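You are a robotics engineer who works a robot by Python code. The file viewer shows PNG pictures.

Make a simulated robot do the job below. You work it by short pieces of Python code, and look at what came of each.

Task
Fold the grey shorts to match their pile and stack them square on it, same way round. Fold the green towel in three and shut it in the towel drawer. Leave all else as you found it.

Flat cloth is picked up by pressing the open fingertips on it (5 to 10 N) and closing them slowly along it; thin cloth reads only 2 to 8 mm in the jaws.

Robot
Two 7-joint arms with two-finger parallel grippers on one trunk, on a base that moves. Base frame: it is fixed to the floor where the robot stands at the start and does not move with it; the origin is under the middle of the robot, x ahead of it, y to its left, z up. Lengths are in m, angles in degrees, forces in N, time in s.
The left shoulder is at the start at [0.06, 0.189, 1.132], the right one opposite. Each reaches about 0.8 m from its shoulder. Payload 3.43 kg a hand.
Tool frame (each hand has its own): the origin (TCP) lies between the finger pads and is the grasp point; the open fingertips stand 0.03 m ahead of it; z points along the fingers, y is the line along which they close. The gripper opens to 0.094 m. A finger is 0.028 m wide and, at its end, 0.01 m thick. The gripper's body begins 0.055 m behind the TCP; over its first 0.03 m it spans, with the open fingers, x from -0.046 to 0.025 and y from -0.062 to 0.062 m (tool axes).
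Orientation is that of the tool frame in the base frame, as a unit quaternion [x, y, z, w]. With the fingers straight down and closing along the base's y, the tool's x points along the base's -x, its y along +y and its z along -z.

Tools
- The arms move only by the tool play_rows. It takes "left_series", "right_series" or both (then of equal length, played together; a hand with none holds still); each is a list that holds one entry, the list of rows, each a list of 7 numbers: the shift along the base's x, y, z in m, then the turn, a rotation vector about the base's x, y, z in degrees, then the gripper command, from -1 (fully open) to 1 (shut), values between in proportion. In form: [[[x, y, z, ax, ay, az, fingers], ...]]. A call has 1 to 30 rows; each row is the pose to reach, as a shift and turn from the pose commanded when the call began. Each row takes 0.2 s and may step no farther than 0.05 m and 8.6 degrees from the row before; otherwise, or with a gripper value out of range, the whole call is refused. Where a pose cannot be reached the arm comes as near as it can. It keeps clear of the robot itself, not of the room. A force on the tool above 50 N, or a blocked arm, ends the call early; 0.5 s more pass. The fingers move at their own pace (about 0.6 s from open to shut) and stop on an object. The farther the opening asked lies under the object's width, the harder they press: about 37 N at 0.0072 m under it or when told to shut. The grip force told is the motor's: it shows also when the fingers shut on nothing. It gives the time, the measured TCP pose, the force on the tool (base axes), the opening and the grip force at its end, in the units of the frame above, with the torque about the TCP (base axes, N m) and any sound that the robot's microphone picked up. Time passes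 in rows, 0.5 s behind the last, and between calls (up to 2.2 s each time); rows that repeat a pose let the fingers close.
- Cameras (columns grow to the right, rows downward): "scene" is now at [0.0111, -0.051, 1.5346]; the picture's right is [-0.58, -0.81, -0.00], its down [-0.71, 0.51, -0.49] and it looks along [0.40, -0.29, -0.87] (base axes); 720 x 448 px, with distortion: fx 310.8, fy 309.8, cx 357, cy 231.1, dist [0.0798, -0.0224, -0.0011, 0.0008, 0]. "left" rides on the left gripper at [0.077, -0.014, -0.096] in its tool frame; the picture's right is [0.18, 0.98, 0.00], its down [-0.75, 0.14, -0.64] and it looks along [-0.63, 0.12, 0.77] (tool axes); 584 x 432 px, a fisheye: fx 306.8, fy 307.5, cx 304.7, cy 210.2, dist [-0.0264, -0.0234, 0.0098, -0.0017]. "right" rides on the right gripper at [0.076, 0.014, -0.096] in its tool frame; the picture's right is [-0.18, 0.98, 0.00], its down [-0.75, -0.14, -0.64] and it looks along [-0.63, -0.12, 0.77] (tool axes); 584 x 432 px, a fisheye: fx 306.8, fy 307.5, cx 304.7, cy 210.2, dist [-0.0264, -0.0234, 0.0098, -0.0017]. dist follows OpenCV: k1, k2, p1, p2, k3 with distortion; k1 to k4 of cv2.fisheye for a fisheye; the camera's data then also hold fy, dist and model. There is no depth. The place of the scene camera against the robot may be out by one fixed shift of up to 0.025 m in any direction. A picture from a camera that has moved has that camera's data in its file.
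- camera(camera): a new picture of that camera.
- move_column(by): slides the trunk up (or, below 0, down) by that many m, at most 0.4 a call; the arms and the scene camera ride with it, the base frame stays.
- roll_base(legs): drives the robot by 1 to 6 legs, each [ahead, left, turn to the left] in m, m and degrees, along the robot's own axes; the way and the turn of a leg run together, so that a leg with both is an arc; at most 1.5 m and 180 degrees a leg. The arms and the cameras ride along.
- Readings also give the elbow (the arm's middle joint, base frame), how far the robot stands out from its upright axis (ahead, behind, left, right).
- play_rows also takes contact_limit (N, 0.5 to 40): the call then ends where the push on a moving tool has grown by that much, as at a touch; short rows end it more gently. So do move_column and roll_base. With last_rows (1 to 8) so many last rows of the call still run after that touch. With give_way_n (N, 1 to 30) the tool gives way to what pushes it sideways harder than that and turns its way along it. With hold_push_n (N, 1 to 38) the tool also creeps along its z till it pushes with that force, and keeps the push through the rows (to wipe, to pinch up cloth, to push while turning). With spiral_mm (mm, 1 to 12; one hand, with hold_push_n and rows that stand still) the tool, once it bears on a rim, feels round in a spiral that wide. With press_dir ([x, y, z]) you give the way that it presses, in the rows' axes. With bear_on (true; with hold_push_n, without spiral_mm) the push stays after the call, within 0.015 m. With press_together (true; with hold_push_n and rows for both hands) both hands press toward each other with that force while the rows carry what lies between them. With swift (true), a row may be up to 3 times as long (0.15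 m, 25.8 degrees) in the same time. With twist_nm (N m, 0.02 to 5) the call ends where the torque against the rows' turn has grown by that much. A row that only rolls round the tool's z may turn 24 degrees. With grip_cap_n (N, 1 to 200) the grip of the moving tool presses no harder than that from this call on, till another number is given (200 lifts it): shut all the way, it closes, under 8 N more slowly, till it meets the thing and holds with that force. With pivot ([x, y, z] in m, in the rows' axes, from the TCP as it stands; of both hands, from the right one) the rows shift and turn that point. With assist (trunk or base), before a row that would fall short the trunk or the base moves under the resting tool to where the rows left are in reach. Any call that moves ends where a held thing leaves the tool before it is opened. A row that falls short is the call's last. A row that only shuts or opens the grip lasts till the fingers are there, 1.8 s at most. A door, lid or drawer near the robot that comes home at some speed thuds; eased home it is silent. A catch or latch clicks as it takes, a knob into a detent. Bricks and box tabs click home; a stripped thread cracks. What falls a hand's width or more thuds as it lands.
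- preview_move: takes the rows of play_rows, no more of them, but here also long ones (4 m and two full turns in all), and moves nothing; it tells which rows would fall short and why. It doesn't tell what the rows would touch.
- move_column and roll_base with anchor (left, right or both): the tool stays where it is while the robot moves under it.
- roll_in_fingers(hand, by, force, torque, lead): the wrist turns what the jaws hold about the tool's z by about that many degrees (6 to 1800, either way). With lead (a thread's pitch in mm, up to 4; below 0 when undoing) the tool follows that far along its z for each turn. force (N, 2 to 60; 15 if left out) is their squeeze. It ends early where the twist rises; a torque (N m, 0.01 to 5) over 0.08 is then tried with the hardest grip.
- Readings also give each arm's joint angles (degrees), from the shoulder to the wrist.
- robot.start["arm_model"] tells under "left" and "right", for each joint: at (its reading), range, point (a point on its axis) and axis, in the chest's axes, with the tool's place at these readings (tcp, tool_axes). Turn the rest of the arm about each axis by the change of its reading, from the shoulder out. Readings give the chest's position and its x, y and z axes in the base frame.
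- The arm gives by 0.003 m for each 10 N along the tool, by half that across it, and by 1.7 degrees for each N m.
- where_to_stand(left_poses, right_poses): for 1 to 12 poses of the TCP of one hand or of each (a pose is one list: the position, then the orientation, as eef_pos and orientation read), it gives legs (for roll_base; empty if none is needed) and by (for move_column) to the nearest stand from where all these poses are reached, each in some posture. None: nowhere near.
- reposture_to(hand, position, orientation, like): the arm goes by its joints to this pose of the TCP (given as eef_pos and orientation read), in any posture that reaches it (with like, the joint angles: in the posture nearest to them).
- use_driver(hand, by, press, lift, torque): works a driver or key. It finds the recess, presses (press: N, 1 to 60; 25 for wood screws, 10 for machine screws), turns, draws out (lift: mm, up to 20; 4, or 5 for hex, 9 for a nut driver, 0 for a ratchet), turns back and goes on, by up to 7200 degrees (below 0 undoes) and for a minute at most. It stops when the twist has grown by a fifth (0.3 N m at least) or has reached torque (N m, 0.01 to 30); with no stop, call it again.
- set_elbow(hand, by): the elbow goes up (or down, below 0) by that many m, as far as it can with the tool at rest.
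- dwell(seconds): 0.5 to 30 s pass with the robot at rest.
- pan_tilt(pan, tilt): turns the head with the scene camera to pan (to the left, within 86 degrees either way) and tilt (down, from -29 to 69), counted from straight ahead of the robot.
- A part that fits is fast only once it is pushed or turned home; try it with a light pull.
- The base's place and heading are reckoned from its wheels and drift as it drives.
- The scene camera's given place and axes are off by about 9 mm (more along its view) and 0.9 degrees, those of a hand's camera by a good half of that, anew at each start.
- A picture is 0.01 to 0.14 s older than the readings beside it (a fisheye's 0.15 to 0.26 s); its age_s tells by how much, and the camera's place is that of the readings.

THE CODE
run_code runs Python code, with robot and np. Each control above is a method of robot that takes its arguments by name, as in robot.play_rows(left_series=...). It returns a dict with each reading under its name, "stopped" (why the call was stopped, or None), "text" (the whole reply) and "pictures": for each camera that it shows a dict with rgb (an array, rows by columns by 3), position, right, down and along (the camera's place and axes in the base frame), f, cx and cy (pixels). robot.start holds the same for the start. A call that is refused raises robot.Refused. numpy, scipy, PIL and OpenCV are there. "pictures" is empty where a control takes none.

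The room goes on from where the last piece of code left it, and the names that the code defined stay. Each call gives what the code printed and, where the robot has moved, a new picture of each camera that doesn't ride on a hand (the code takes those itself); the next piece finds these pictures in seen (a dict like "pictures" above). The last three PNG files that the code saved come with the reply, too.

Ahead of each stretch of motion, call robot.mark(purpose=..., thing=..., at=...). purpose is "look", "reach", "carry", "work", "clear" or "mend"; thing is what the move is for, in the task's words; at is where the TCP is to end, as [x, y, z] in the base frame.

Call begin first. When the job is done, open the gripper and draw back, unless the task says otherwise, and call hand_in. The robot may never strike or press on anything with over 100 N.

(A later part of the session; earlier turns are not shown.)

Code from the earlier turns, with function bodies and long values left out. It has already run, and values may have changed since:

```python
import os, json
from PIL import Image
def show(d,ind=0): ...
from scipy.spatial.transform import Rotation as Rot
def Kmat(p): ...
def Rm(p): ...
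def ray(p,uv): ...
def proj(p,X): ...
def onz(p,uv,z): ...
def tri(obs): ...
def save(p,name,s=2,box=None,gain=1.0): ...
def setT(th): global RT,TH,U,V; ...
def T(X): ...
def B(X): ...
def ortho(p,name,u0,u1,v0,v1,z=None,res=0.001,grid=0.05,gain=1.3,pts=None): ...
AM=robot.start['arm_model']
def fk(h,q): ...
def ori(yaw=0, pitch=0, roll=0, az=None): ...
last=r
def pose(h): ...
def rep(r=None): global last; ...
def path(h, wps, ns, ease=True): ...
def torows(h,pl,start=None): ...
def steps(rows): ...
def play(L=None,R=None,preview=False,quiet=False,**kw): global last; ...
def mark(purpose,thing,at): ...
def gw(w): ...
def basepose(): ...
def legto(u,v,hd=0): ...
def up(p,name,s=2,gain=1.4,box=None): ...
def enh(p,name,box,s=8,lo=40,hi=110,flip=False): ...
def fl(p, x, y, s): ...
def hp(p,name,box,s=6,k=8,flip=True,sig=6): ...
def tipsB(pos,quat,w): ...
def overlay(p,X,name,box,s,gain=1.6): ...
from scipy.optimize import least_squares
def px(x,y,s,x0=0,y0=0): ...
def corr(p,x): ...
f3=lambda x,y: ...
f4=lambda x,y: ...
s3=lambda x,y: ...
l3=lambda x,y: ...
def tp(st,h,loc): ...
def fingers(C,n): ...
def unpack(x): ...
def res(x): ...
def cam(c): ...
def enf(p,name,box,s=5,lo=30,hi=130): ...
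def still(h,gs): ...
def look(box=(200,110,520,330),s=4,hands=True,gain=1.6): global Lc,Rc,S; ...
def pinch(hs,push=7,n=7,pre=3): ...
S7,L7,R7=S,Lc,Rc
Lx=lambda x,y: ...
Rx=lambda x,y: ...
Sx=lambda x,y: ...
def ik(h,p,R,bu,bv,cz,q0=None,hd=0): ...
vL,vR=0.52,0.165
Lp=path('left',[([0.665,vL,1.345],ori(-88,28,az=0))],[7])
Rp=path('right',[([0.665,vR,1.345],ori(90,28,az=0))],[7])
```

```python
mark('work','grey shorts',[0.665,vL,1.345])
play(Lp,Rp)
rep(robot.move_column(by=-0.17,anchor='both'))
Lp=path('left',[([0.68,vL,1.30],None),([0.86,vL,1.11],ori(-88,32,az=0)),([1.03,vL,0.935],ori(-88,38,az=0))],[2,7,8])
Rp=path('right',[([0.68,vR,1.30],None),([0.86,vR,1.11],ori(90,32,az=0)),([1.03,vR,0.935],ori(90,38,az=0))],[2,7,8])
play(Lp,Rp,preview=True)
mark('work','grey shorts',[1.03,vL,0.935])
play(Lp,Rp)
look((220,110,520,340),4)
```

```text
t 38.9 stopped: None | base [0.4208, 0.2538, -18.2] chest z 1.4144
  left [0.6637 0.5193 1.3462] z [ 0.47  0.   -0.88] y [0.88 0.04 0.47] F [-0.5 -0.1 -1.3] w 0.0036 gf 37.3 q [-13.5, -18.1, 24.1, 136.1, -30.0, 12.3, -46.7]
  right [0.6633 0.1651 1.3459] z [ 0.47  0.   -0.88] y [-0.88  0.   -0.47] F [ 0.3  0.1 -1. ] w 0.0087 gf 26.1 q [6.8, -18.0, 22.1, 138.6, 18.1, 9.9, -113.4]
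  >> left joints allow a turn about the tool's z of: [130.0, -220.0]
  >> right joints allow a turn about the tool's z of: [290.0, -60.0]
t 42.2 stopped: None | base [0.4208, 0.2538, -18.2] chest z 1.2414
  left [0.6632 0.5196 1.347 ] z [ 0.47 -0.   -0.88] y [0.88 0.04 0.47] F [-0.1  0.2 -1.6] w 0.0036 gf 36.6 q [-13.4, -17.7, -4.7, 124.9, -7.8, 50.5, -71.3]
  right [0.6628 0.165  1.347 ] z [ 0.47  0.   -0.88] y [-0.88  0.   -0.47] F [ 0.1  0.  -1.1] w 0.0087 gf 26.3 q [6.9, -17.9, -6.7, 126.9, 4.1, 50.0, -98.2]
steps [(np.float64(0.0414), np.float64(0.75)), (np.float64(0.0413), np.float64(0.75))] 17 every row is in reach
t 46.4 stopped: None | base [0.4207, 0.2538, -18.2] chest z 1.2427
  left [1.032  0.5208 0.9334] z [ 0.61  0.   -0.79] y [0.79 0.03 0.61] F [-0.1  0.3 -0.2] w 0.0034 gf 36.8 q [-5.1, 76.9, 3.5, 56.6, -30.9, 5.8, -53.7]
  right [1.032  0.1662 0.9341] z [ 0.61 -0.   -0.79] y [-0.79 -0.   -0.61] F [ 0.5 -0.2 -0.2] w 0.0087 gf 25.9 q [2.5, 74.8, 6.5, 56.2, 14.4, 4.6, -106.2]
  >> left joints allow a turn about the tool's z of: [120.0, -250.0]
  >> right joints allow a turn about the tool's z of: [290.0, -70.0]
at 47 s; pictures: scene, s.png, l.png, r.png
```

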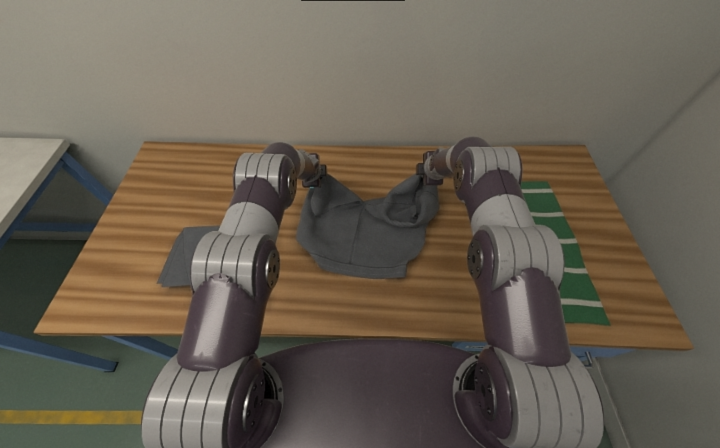

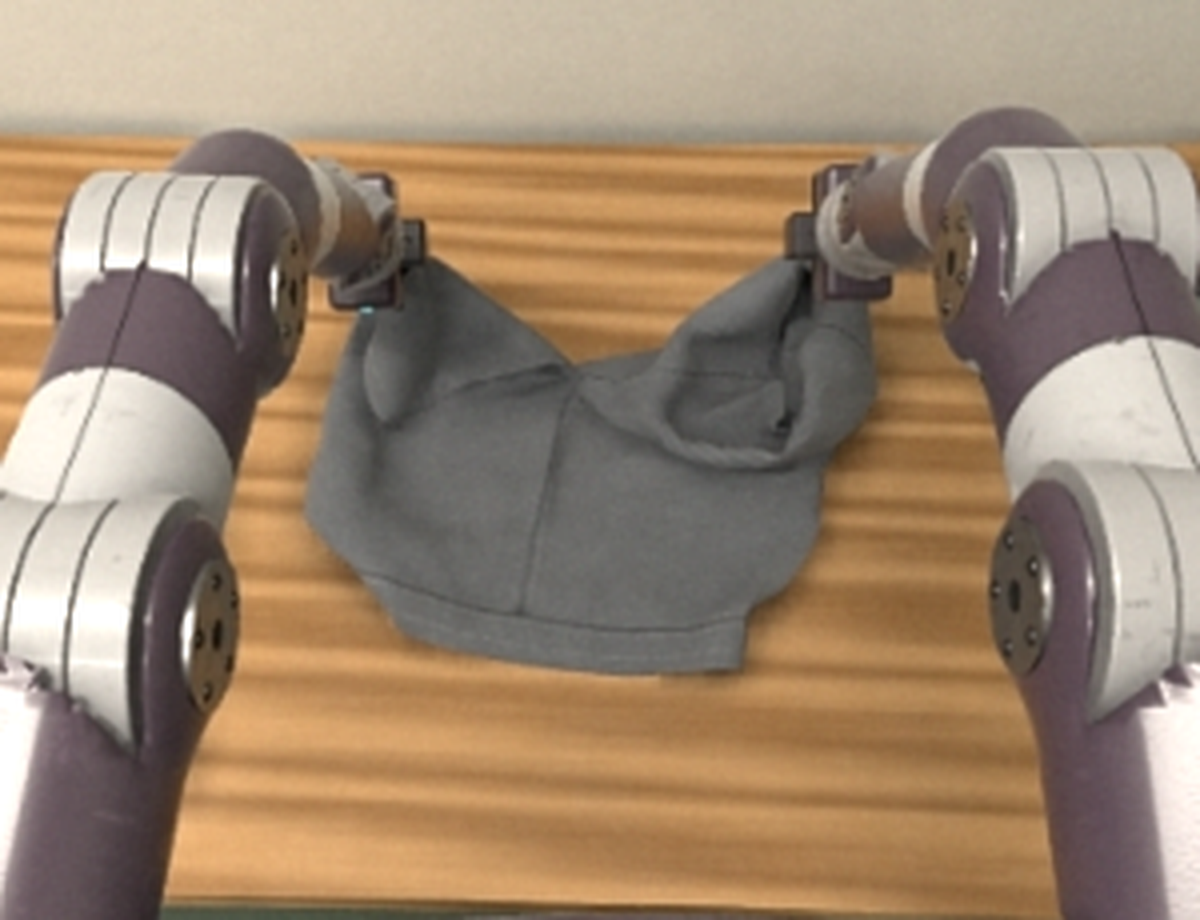

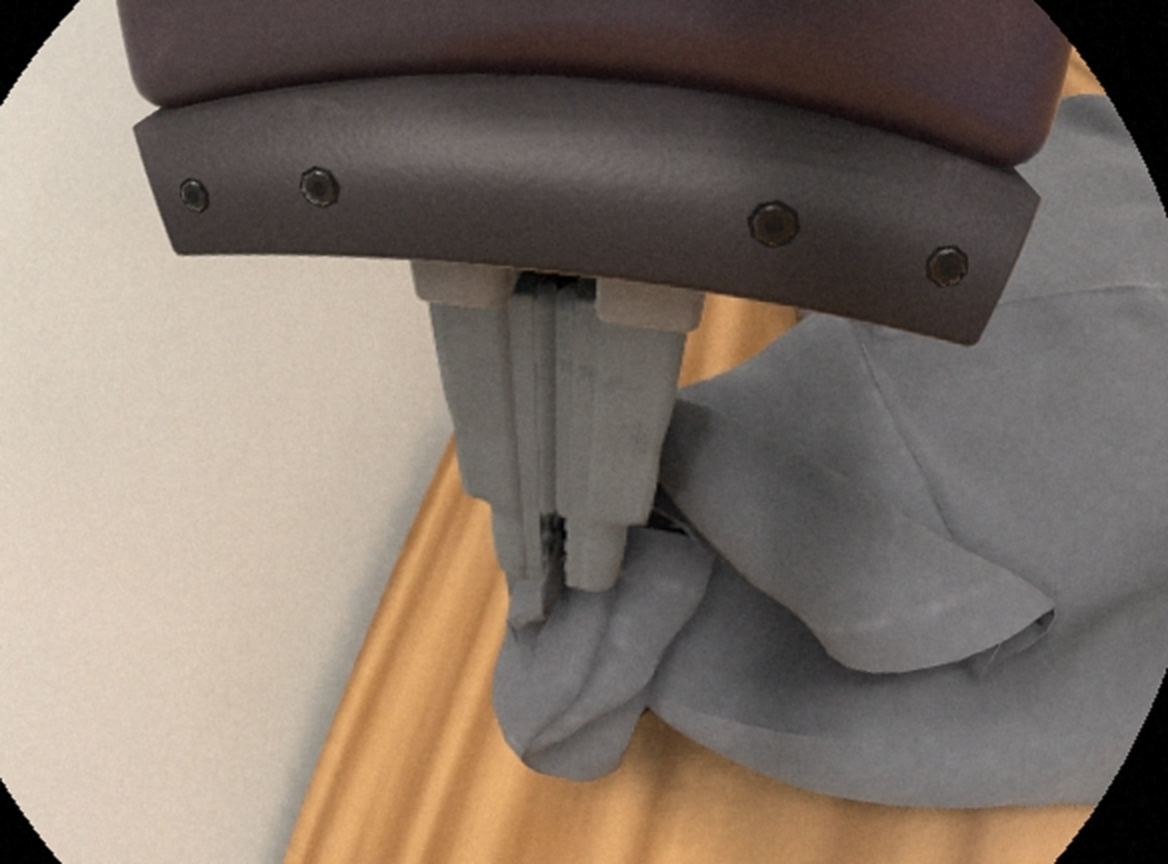

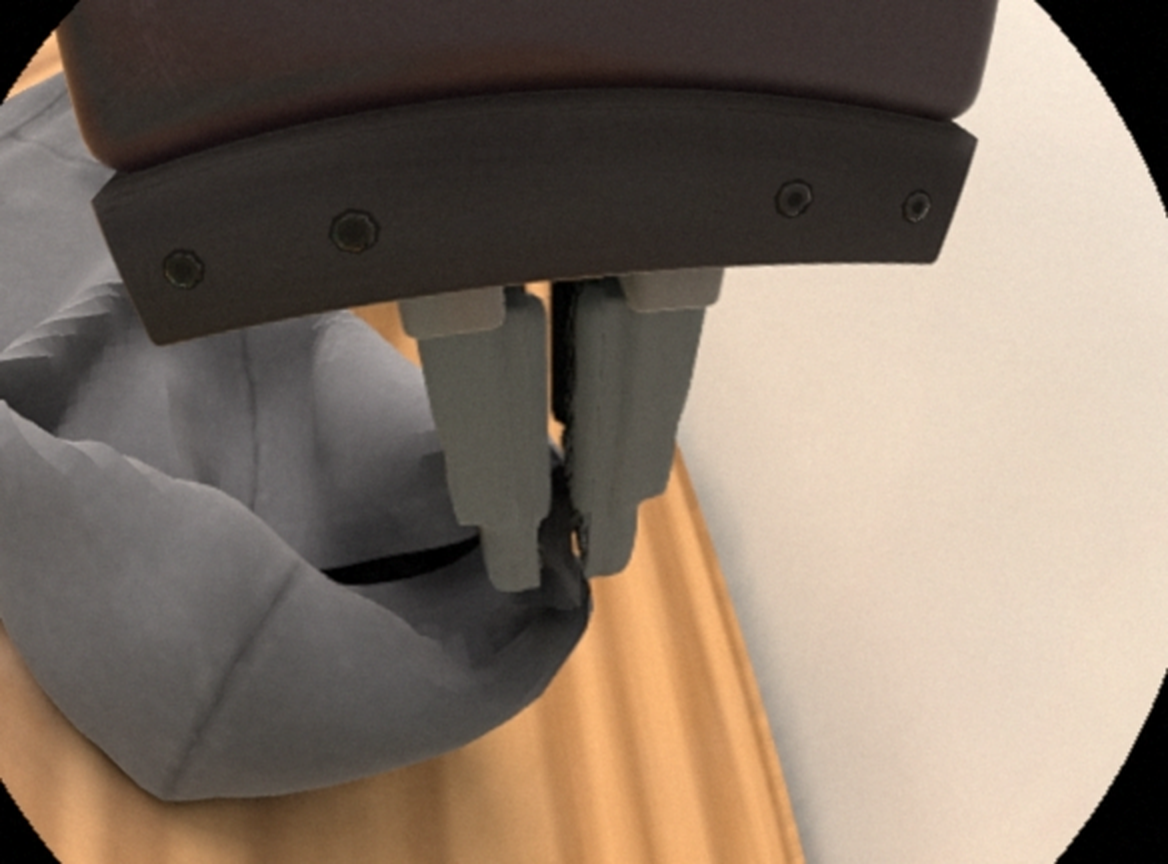

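```python
def orthoE(p,name,u0,u1,v0,v1,z=None,res=0.0005,lo=25,hi=115,**k):
    q=dict(p);q['rgb']=np.clip((p['rgb'].astype(float)-lo)/(hi-lo)*255,0,255).astype(np.uint8)
    return ortho(q,name,u0,u1,v0,v1,z=z,res=res,gain=1,**k)
orthoE(S,'a.png',0.65,1.2,0.05,0.68,z=0.812);
```

```text
at 47 s; pictures: a.png
```

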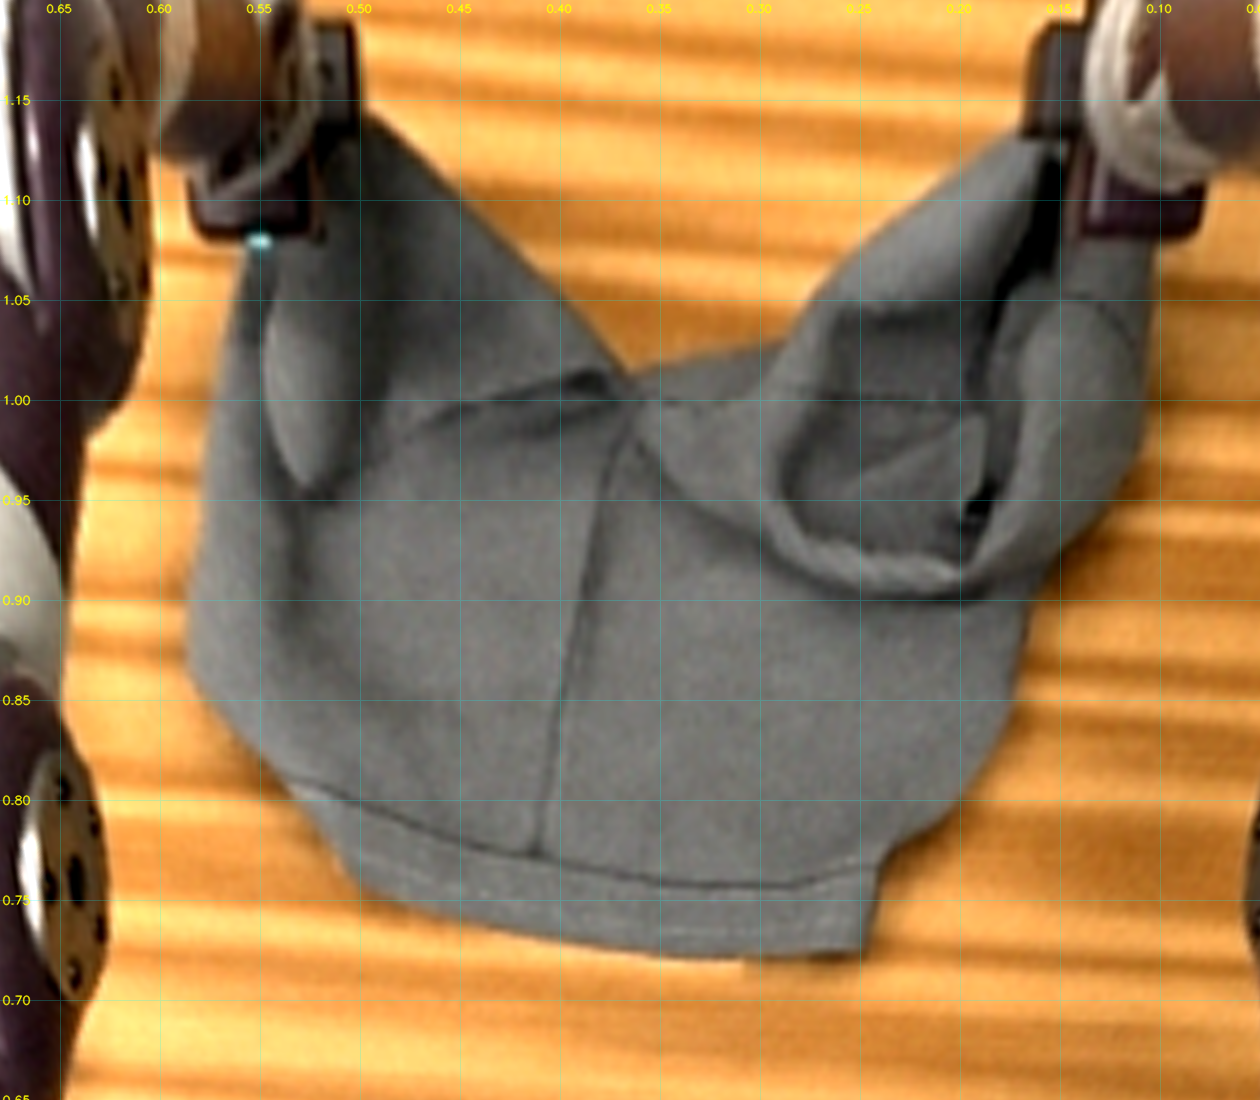

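```python
Lp=path('left',[([1.035,vL,0.915],None,1),([1.035,vL,0.915],None,gw(0.06)),([0.98,vL+0.01,0.98],ori(-85,25,az=0)),([0.84,0.56,0.98],ori(-65,8,az=0)),([0.745,0.565,0.915],ori(-50),gw(0.07))],[1,3,3,4,4])
Rp=path('right',[([1.035,vR,0.915],None,1),([1.035,vR,0.915],None,gw(0.06)),([0.98,vR,0.98],ori(85,25,az=0)),([0.83,0.18,0.98],ori(65,8,az=0)),([0.70,0.205,0.905],ori(45),gw(0.07))],[1,3,3,4,4])
play(Lp,Rp,preview=True)
mark('reach','grey shorts',[0.745,0.565,0.915])
play(Lp,Rp)
look((220,110,520,340),4)
```

```text
steps [(np.float64(0.0399), np.float64(6.55)), (np.float64(0.0421), np.float64(6.55))] 15 every row is in reach
t 51.0 stopped: None | base [0.4208, 0.2538, -18.2] chest z 1.2466
  left [0.7443 0.5643 0.9153] z [ 0.01  0.   -1.  ] y [0.76 0.65 0.01] F [-0.5  0.2  0.3] w 0.0706 gf 0.0 q [-0.4, 51.6, 13.2, 105.4, -1.5, 9.3, -48.1]
  right [0.6989 0.2044 0.9052] z [ 0.  0. -1.] y [-0.71  0.71 -0.  ] F [ 0.1 -0.4 -0.1] w 0.0706 gf 0.1 q [-2.9, 45.4, 24.4, 108.5, -0.6, 1.3, -41.0]
  >> left joints allow a turn about the tool's z of: [120.0, -220.0]
  >> right joints allow a turn about the tool's z of: [360.0, -290.0]
at 51 s; pictures: scene, s.png, l.png, r.png
```

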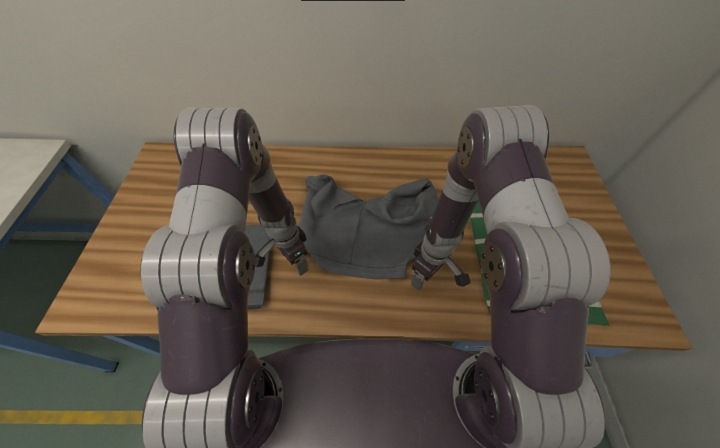

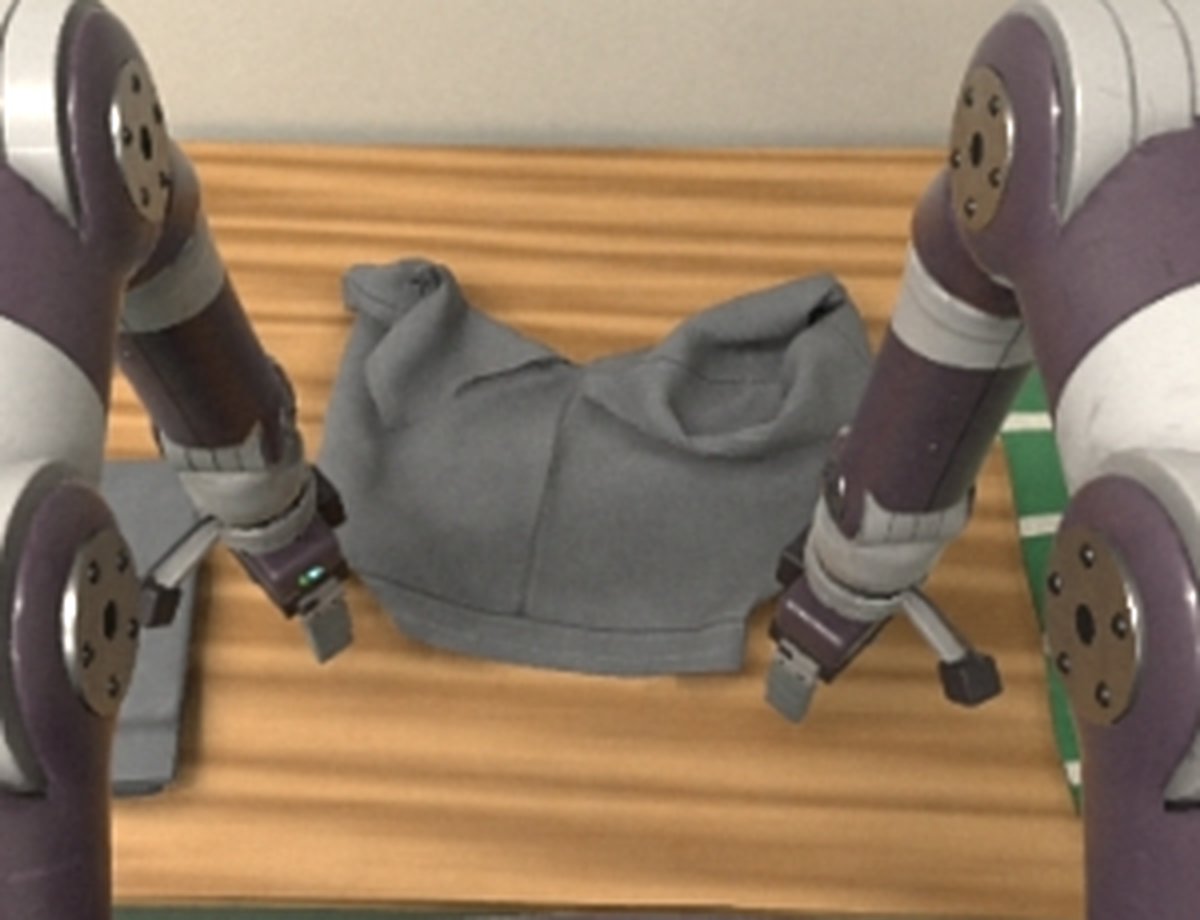

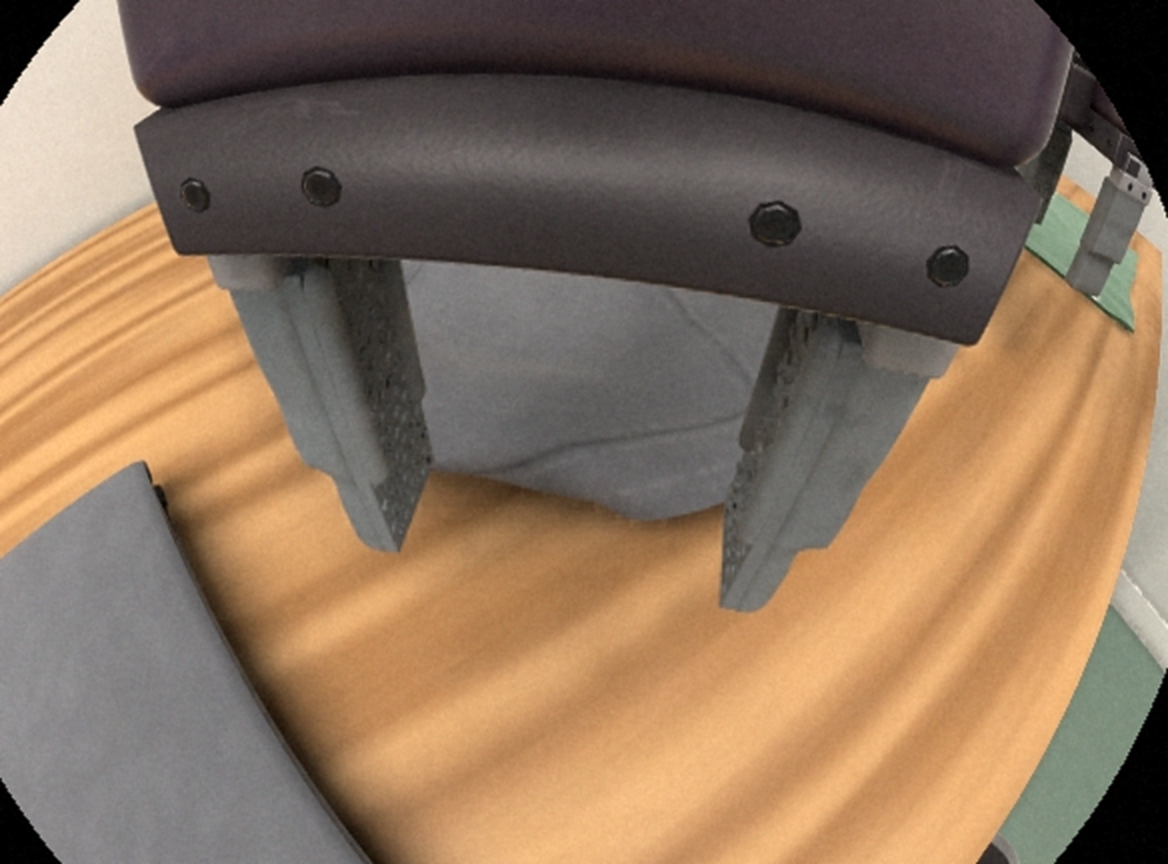

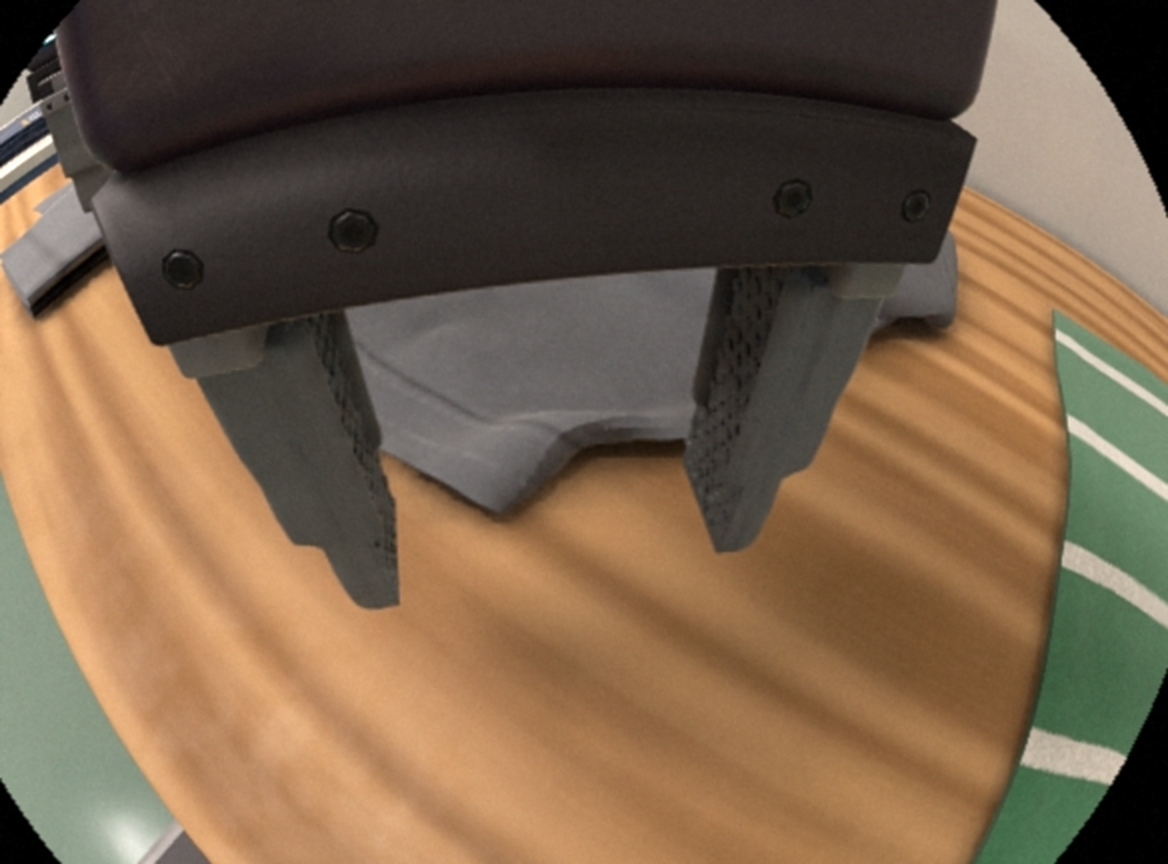

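```python
S8,L8,R8=S,Lc,Rc
enf(Lc,'a.png',(200,120,390,280),7,40,120)
enf(Rc,'b.png',(170,130,360,280),7,40,120)
a=orthoE(Lc,None,0.68,0.92,0.36,0.62,z=0.815,res=0.0004,lo=40,hi=120)
orthoE(Lc,'l.png',0.68,0.92,0.36,0.62,z=0.815,res=0.0004,lo=40,hi=120)
orthoE(Rc,'r.png',0.68,0.92,0.12,0.38,z=0.815,res=0.0004,lo=40,hi=120)
Image.fromarray(np.hstack([np.array(Image.open('l.png')),np.array(Image.open('r.png'))])).save('c.png')
os.remove('l.png');os.remove('r.png')
print('R corner',tri([(R8,fl(R8,499,513,2)),(S8,px(741,667,4,220,110))]), T(tri([(R8,fl(R8,499,513,2)),(S8,px(741,667,4,220,110))])[0]))
print('L corner',T(tri([(L8,fl(L8,640,518,2)),(S8,px(402,631,4,220,110))])[0]))
```

```text
R corner (array([0.7676, 0.0023, 0.8112]), [0.0, 0.0]) [0.7268 0.247  0.8112]
L corner [0.7686 0.5041 0.8011]
at 51 s; pictures: a.png, b.png, c.png
```

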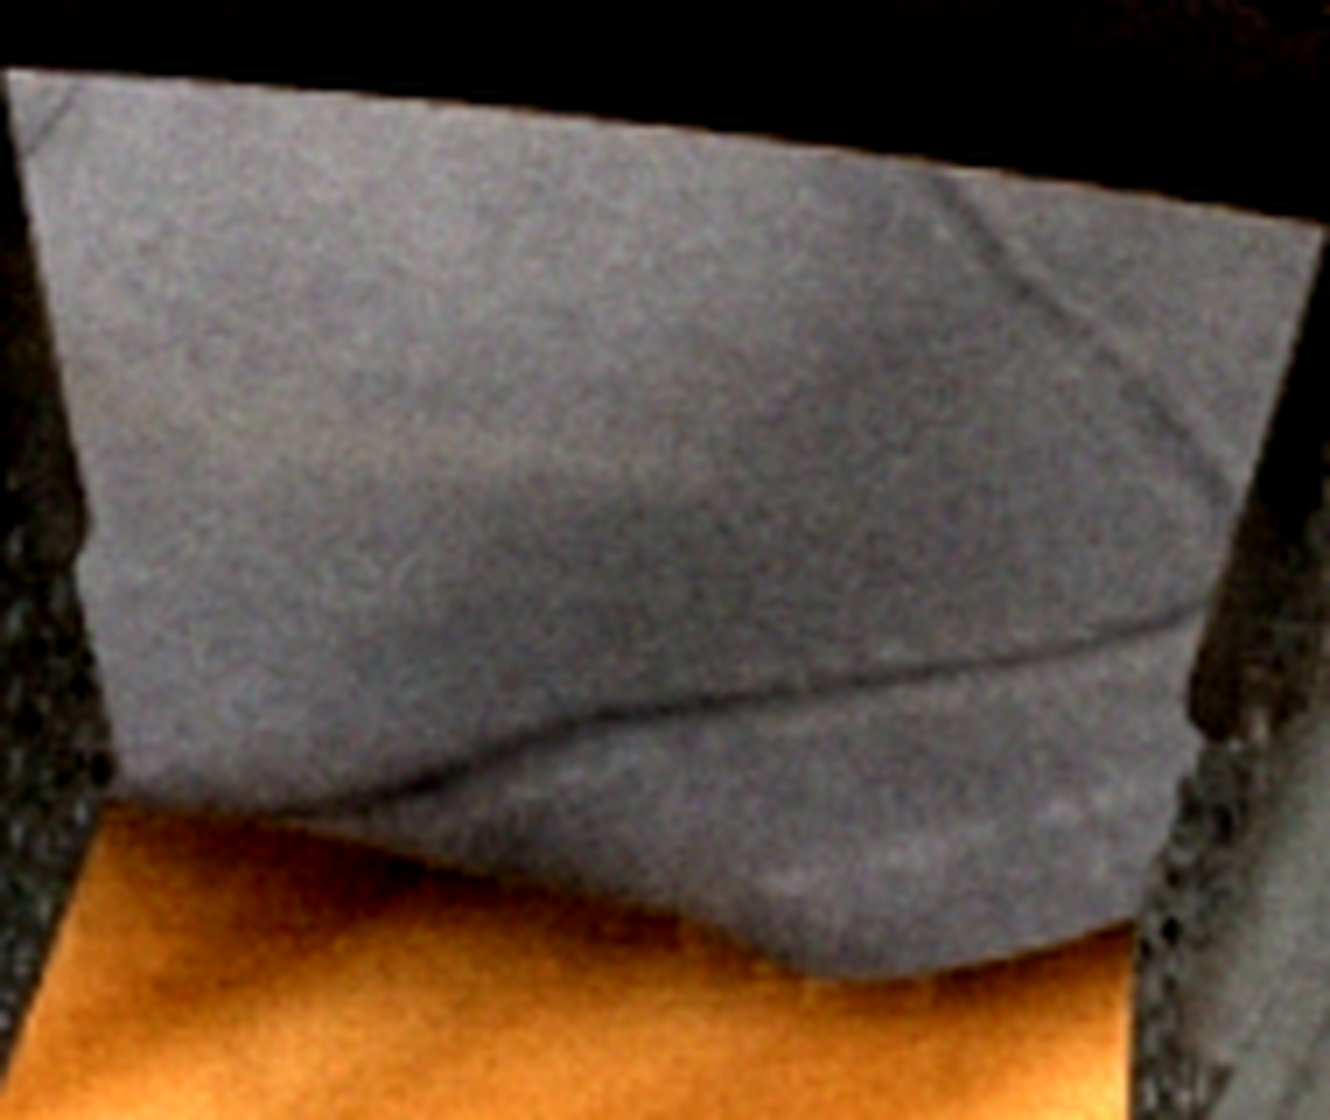

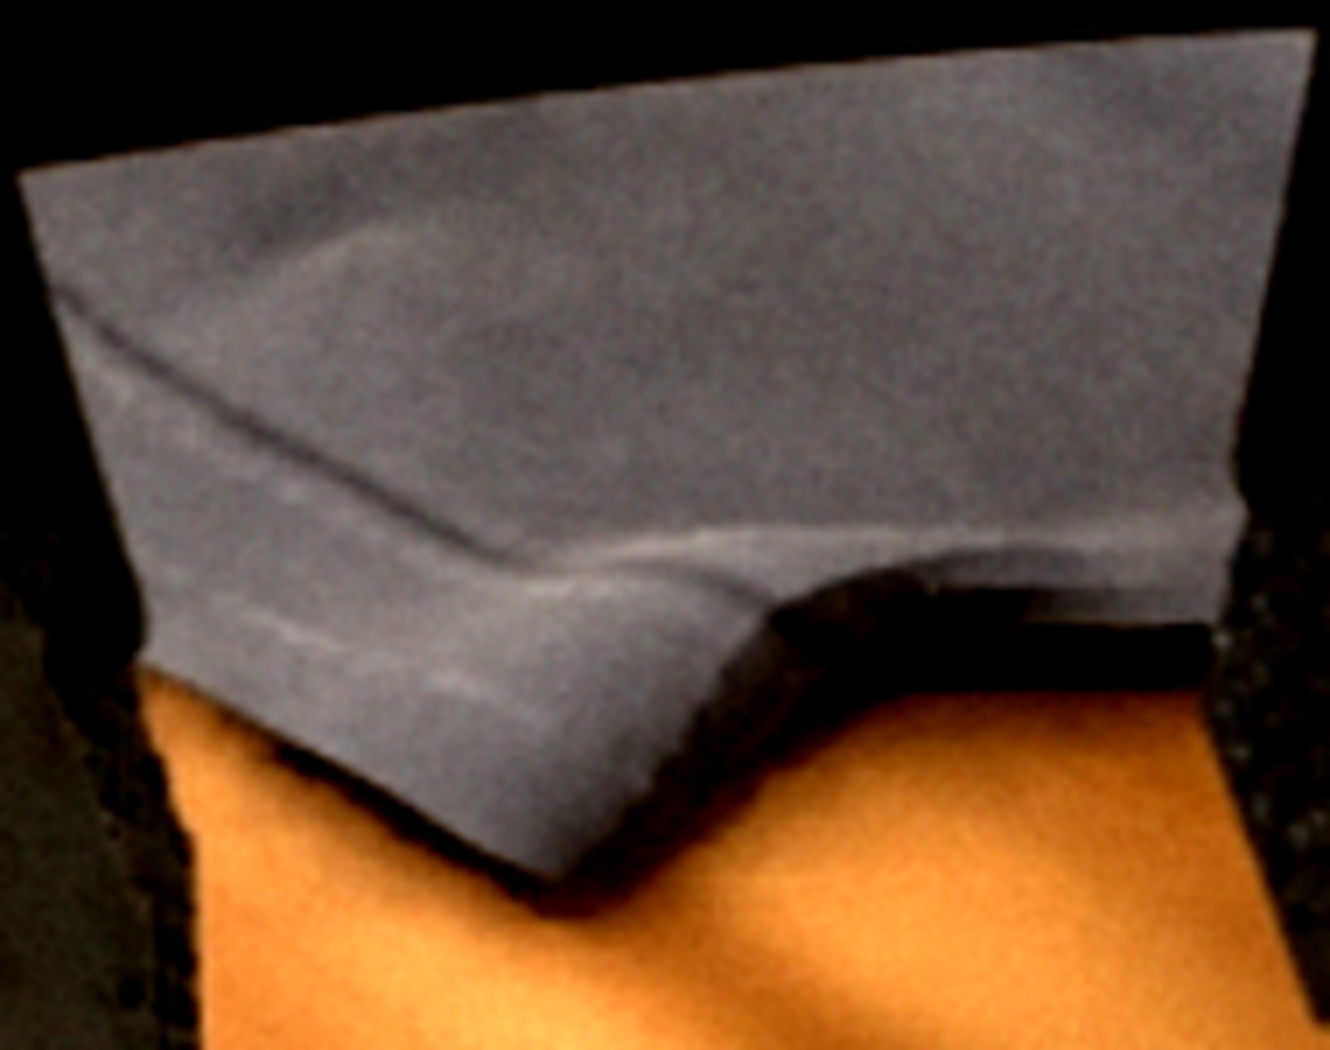

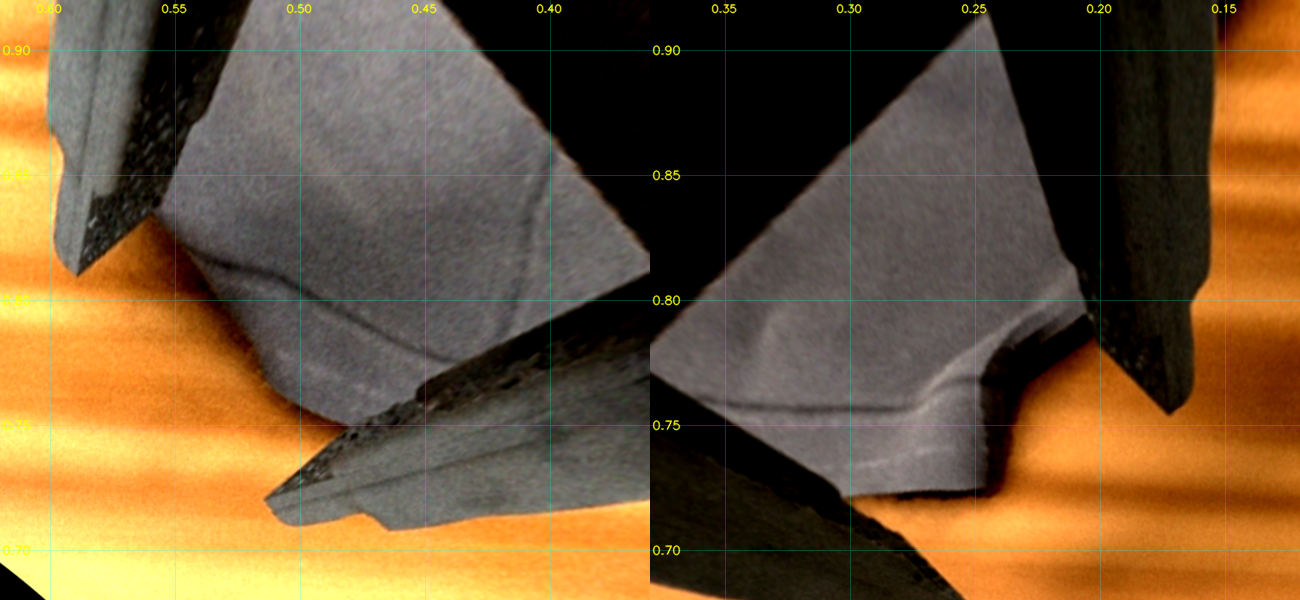

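```python
mark('reach','grey shorts',[0.738,0.258,0.838])
play(R=path('right',[([0.734,0.25,0.885],ori(82),gw(0.062)),([0.738,0.258,0.843],ori(90))],[5,2]))
mark('work','grey shorts',[0.738,0.258,0.836])
pinch(['right'])
Rc=cam('right');up(Rc,'r0.png',1.6,1.5)
mark('work','grey shorts',[0.66,0.14,0.90])
play(R=path('right',[([0.725,0.25,0.90],None),([0.69,0.20,0.95],None),([0.66,0.14,0.90],None)],[3,3,4]))
S=cam('scene');Lc=cam('left');save(S,'s.png',4,(220,110,520,340),1.6);up(Lc,'l.png',2,1.5)
```

```text
t 52.9 stopped: None | base [0.4208, 0.2538, -18.2] chest z 1.2465
  left [0.7446 0.5645 0.9153] z [ 0.01  0.   -1.  ] y [0.76 0.65 0.01] F [-0.4  0.4  0.1] w 0.0706 gf 0.0 q [-0.4, 51.5, 13.2, 105.5, -1.5, 9.2, -48.1]
  right [0.7382 0.2585 0.8429] z [ 0.   -0.01 -1.  ] y [-1. -0. -0.] F [ 0.1 -0.2  0.1] w 0.0636 gf 0.1 q [-11.2, 60.5, 20.8, 92.7, -3.1, 5.9, -75.4]
  >> right joints allow a turn about the tool's z of: [250.0, -90.0]
t 60.4 stopped: None | base [0.4208, 0.2538, -18.2] chest z 1.2467
  left [0.745  0.5645 0.9156] z [ 0.01  0.   -1.  ] y [0.76 0.65 0.01] F [-0.2  0.3  0.1] w 0.0706 gf 0.1 q [-0.5, 51.6, 13.1, 105.3, -1.4, 9.4, -48.0]
  right [0.7396 0.2584 0.8343] z [ 0. -0. -1.] y [-1.  0. -0.] F [2.4 1.2 8. ] w 0.0043 gf 29.6 q [-11.1, 62.3, 20.7, 91.2, -2.4, 5.6, -76.2]
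  >> right joints allow a turn about the tool's z of: [250.0, -90.0]
t 63.0 stopped: None | base [0.4208, 0.2538, -18.2] chest z 1.2467
  left [0.7448 0.5639 0.9157] z [ 0.01  0.   -1.  ] y [0.76 0.65 0.01] F [-0.4  0.3  0.1] w 0.0706 gf 0.1 q [-0.5, 51.6, 13.1, 105.3, -1.4, 9.4, -48.1]
  right [0.6583 0.1394 0.8983] z [ 0. -0. -1.] y [-1.  0. -0.] F [ 0.6  0.6 -0.6] w 0.0041 gf 28.9 q [9.9, 29.8, 51.7, 97.6, -9.6, 0.8, -89.9]
  >> right joints allow a turn about the tool's z of: [360.0, -230.0]
at 63 s; pictures: scene, r0.png, s.png, l.png
```

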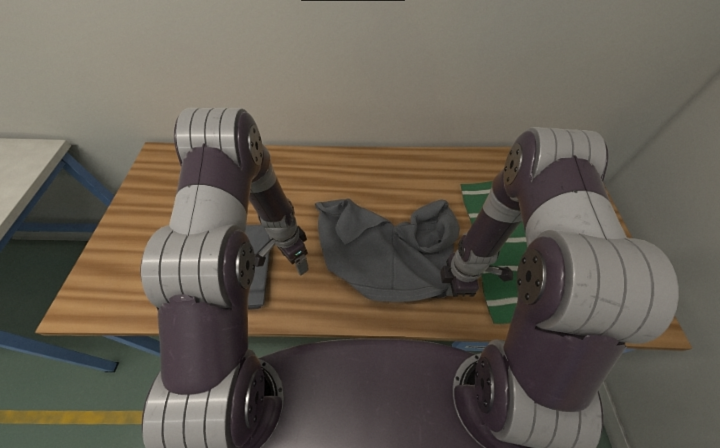

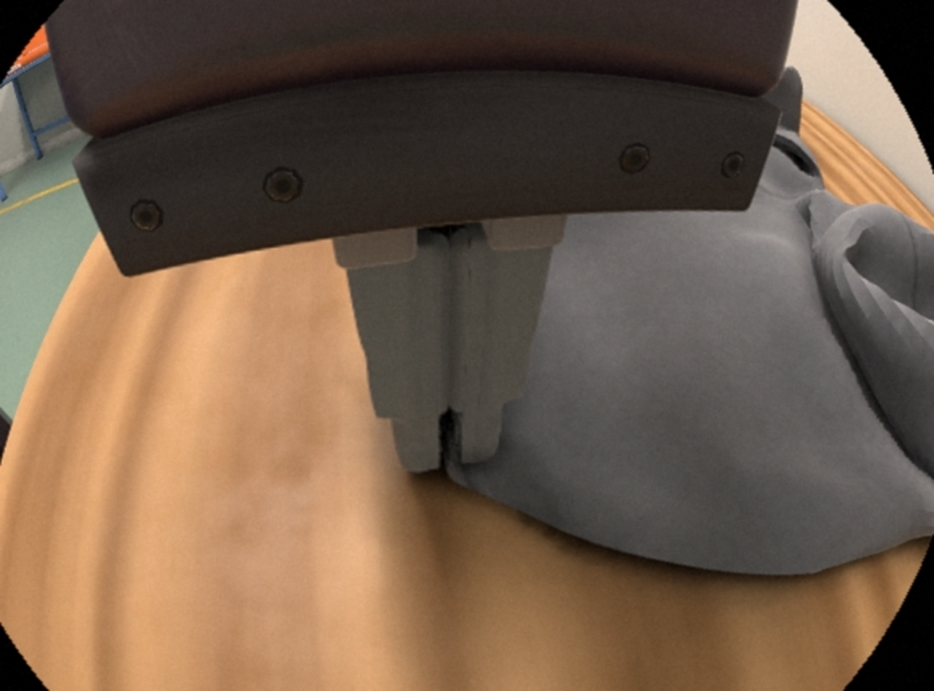

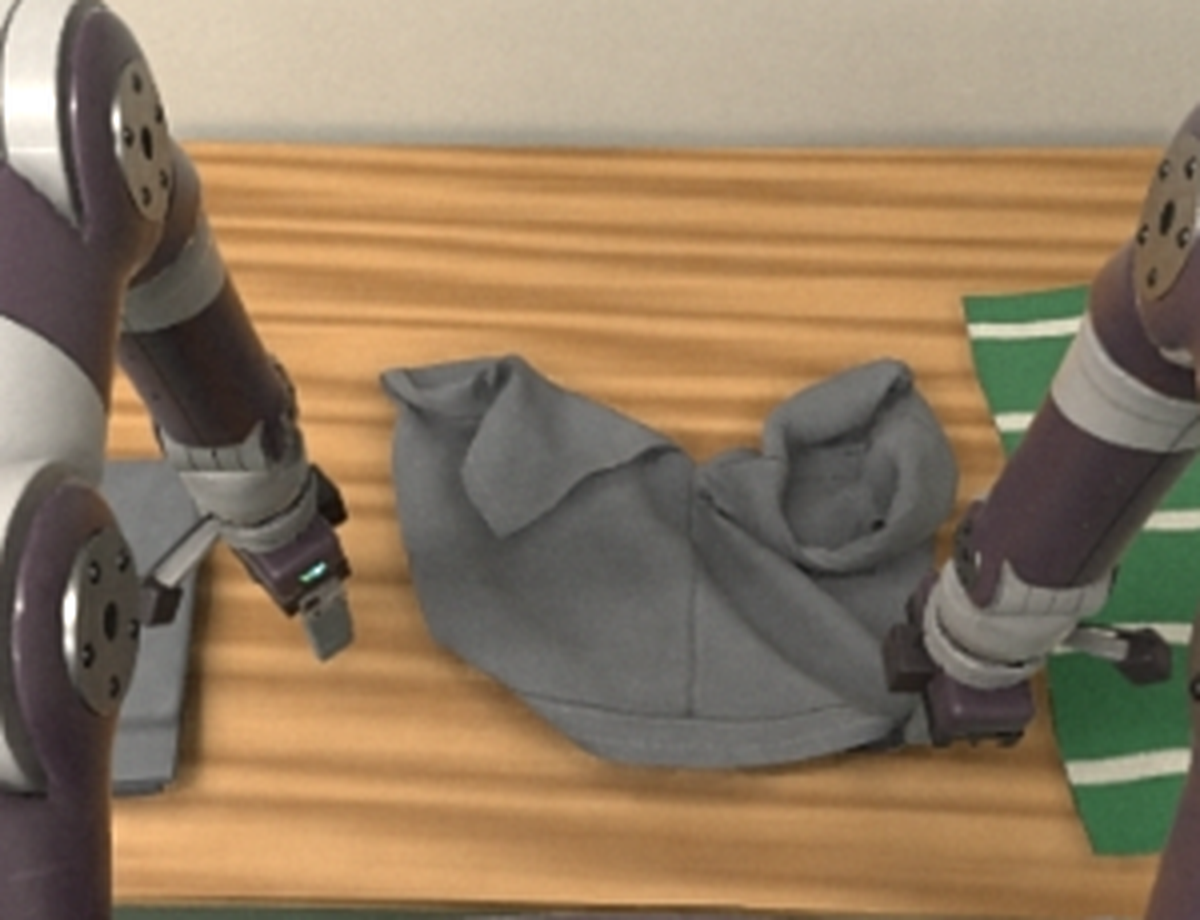

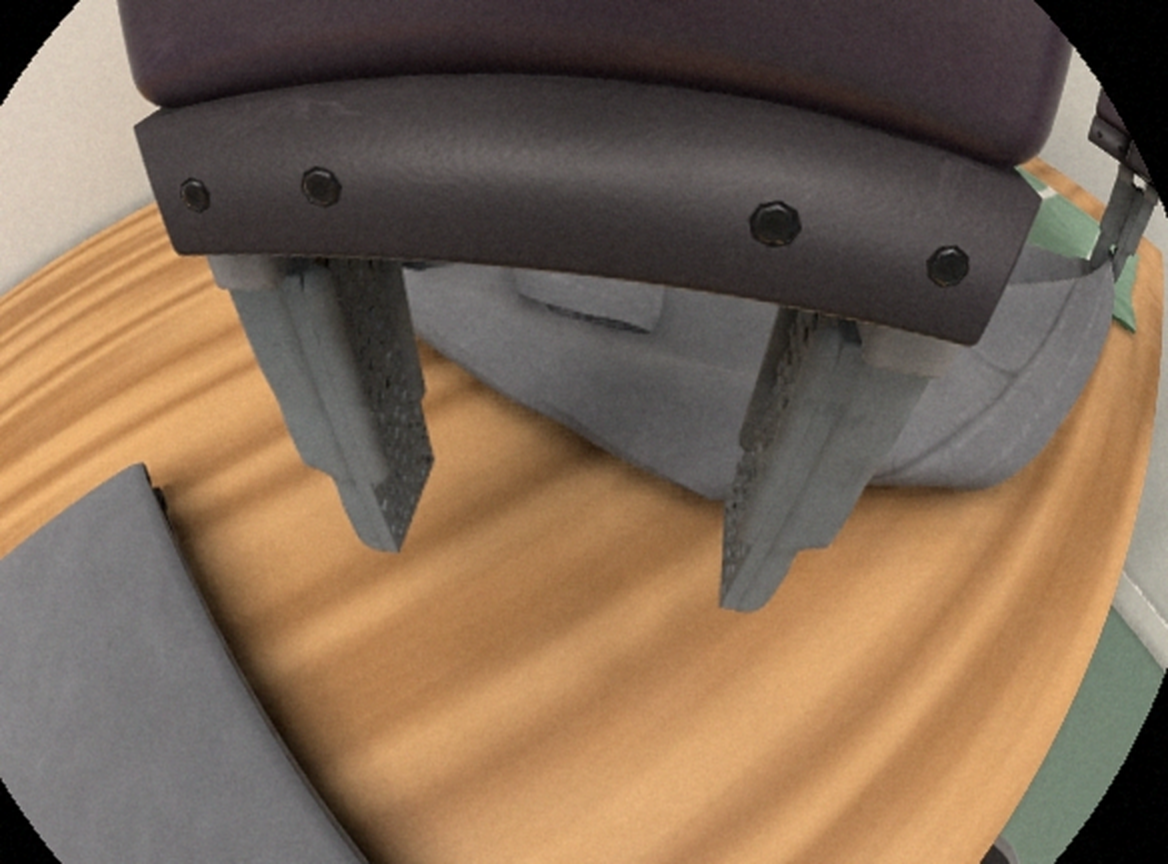

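```python
Rp=path('right',[([0.68,0.18,0.98],None),([0.74,0.26,1.18],ori(90,20,az=0)),([0.77,0.27,1.38],ori(90,40,az=0))],[3,6,6])
Lp=path('left',[([0.75,0.585,0.97],None),([0.76,0.56,1.05],ori(-80,40),-1)],[5,10])
play(Lp,Rp,preview=True)
mark('work','grey shorts',[0.77,0.27,1.38])
play(Lp,Rp)
look((240,100,540,350),4)
```

```text
steps [(np.float64(0.0133), np.float64(4.99)), (np.float64(0.0393), np.float64(3.33))] 15 every row is in reach
t 66.7 stopped: None | base [0.4208, 0.2538, -18.2] chest z 1.2491
  left [0.7608 0.5606 1.0501] z [ 0.11 -0.63 -0.77] y [ 0.99  0.17 -0.  ] F [-0.7  0.4  0.1] w 0.094 gf 0.1 q [18.9, 31.3, 26.8, 97.1, 56.5, 49.1, -146.8]
  right [0.7702 0.2701 1.3799] z [ 0.64  0.01 -0.77] y [-0.77 -0.01 -0.64] F [ 0.4  0.  -2.2] w 0.0041 gf 28.5 q [-17.4, -11.5, 10.2, 104.1, -17.2, 40.1, -63.1]
  >> left joints allow a turn about the tool's z of: [30.0, -320.0]
  >> right joints allow a turn about the tool's z of: [230.0, -110.0]
at 67 s; pictures: scene, s.png, l.png, r.png
```

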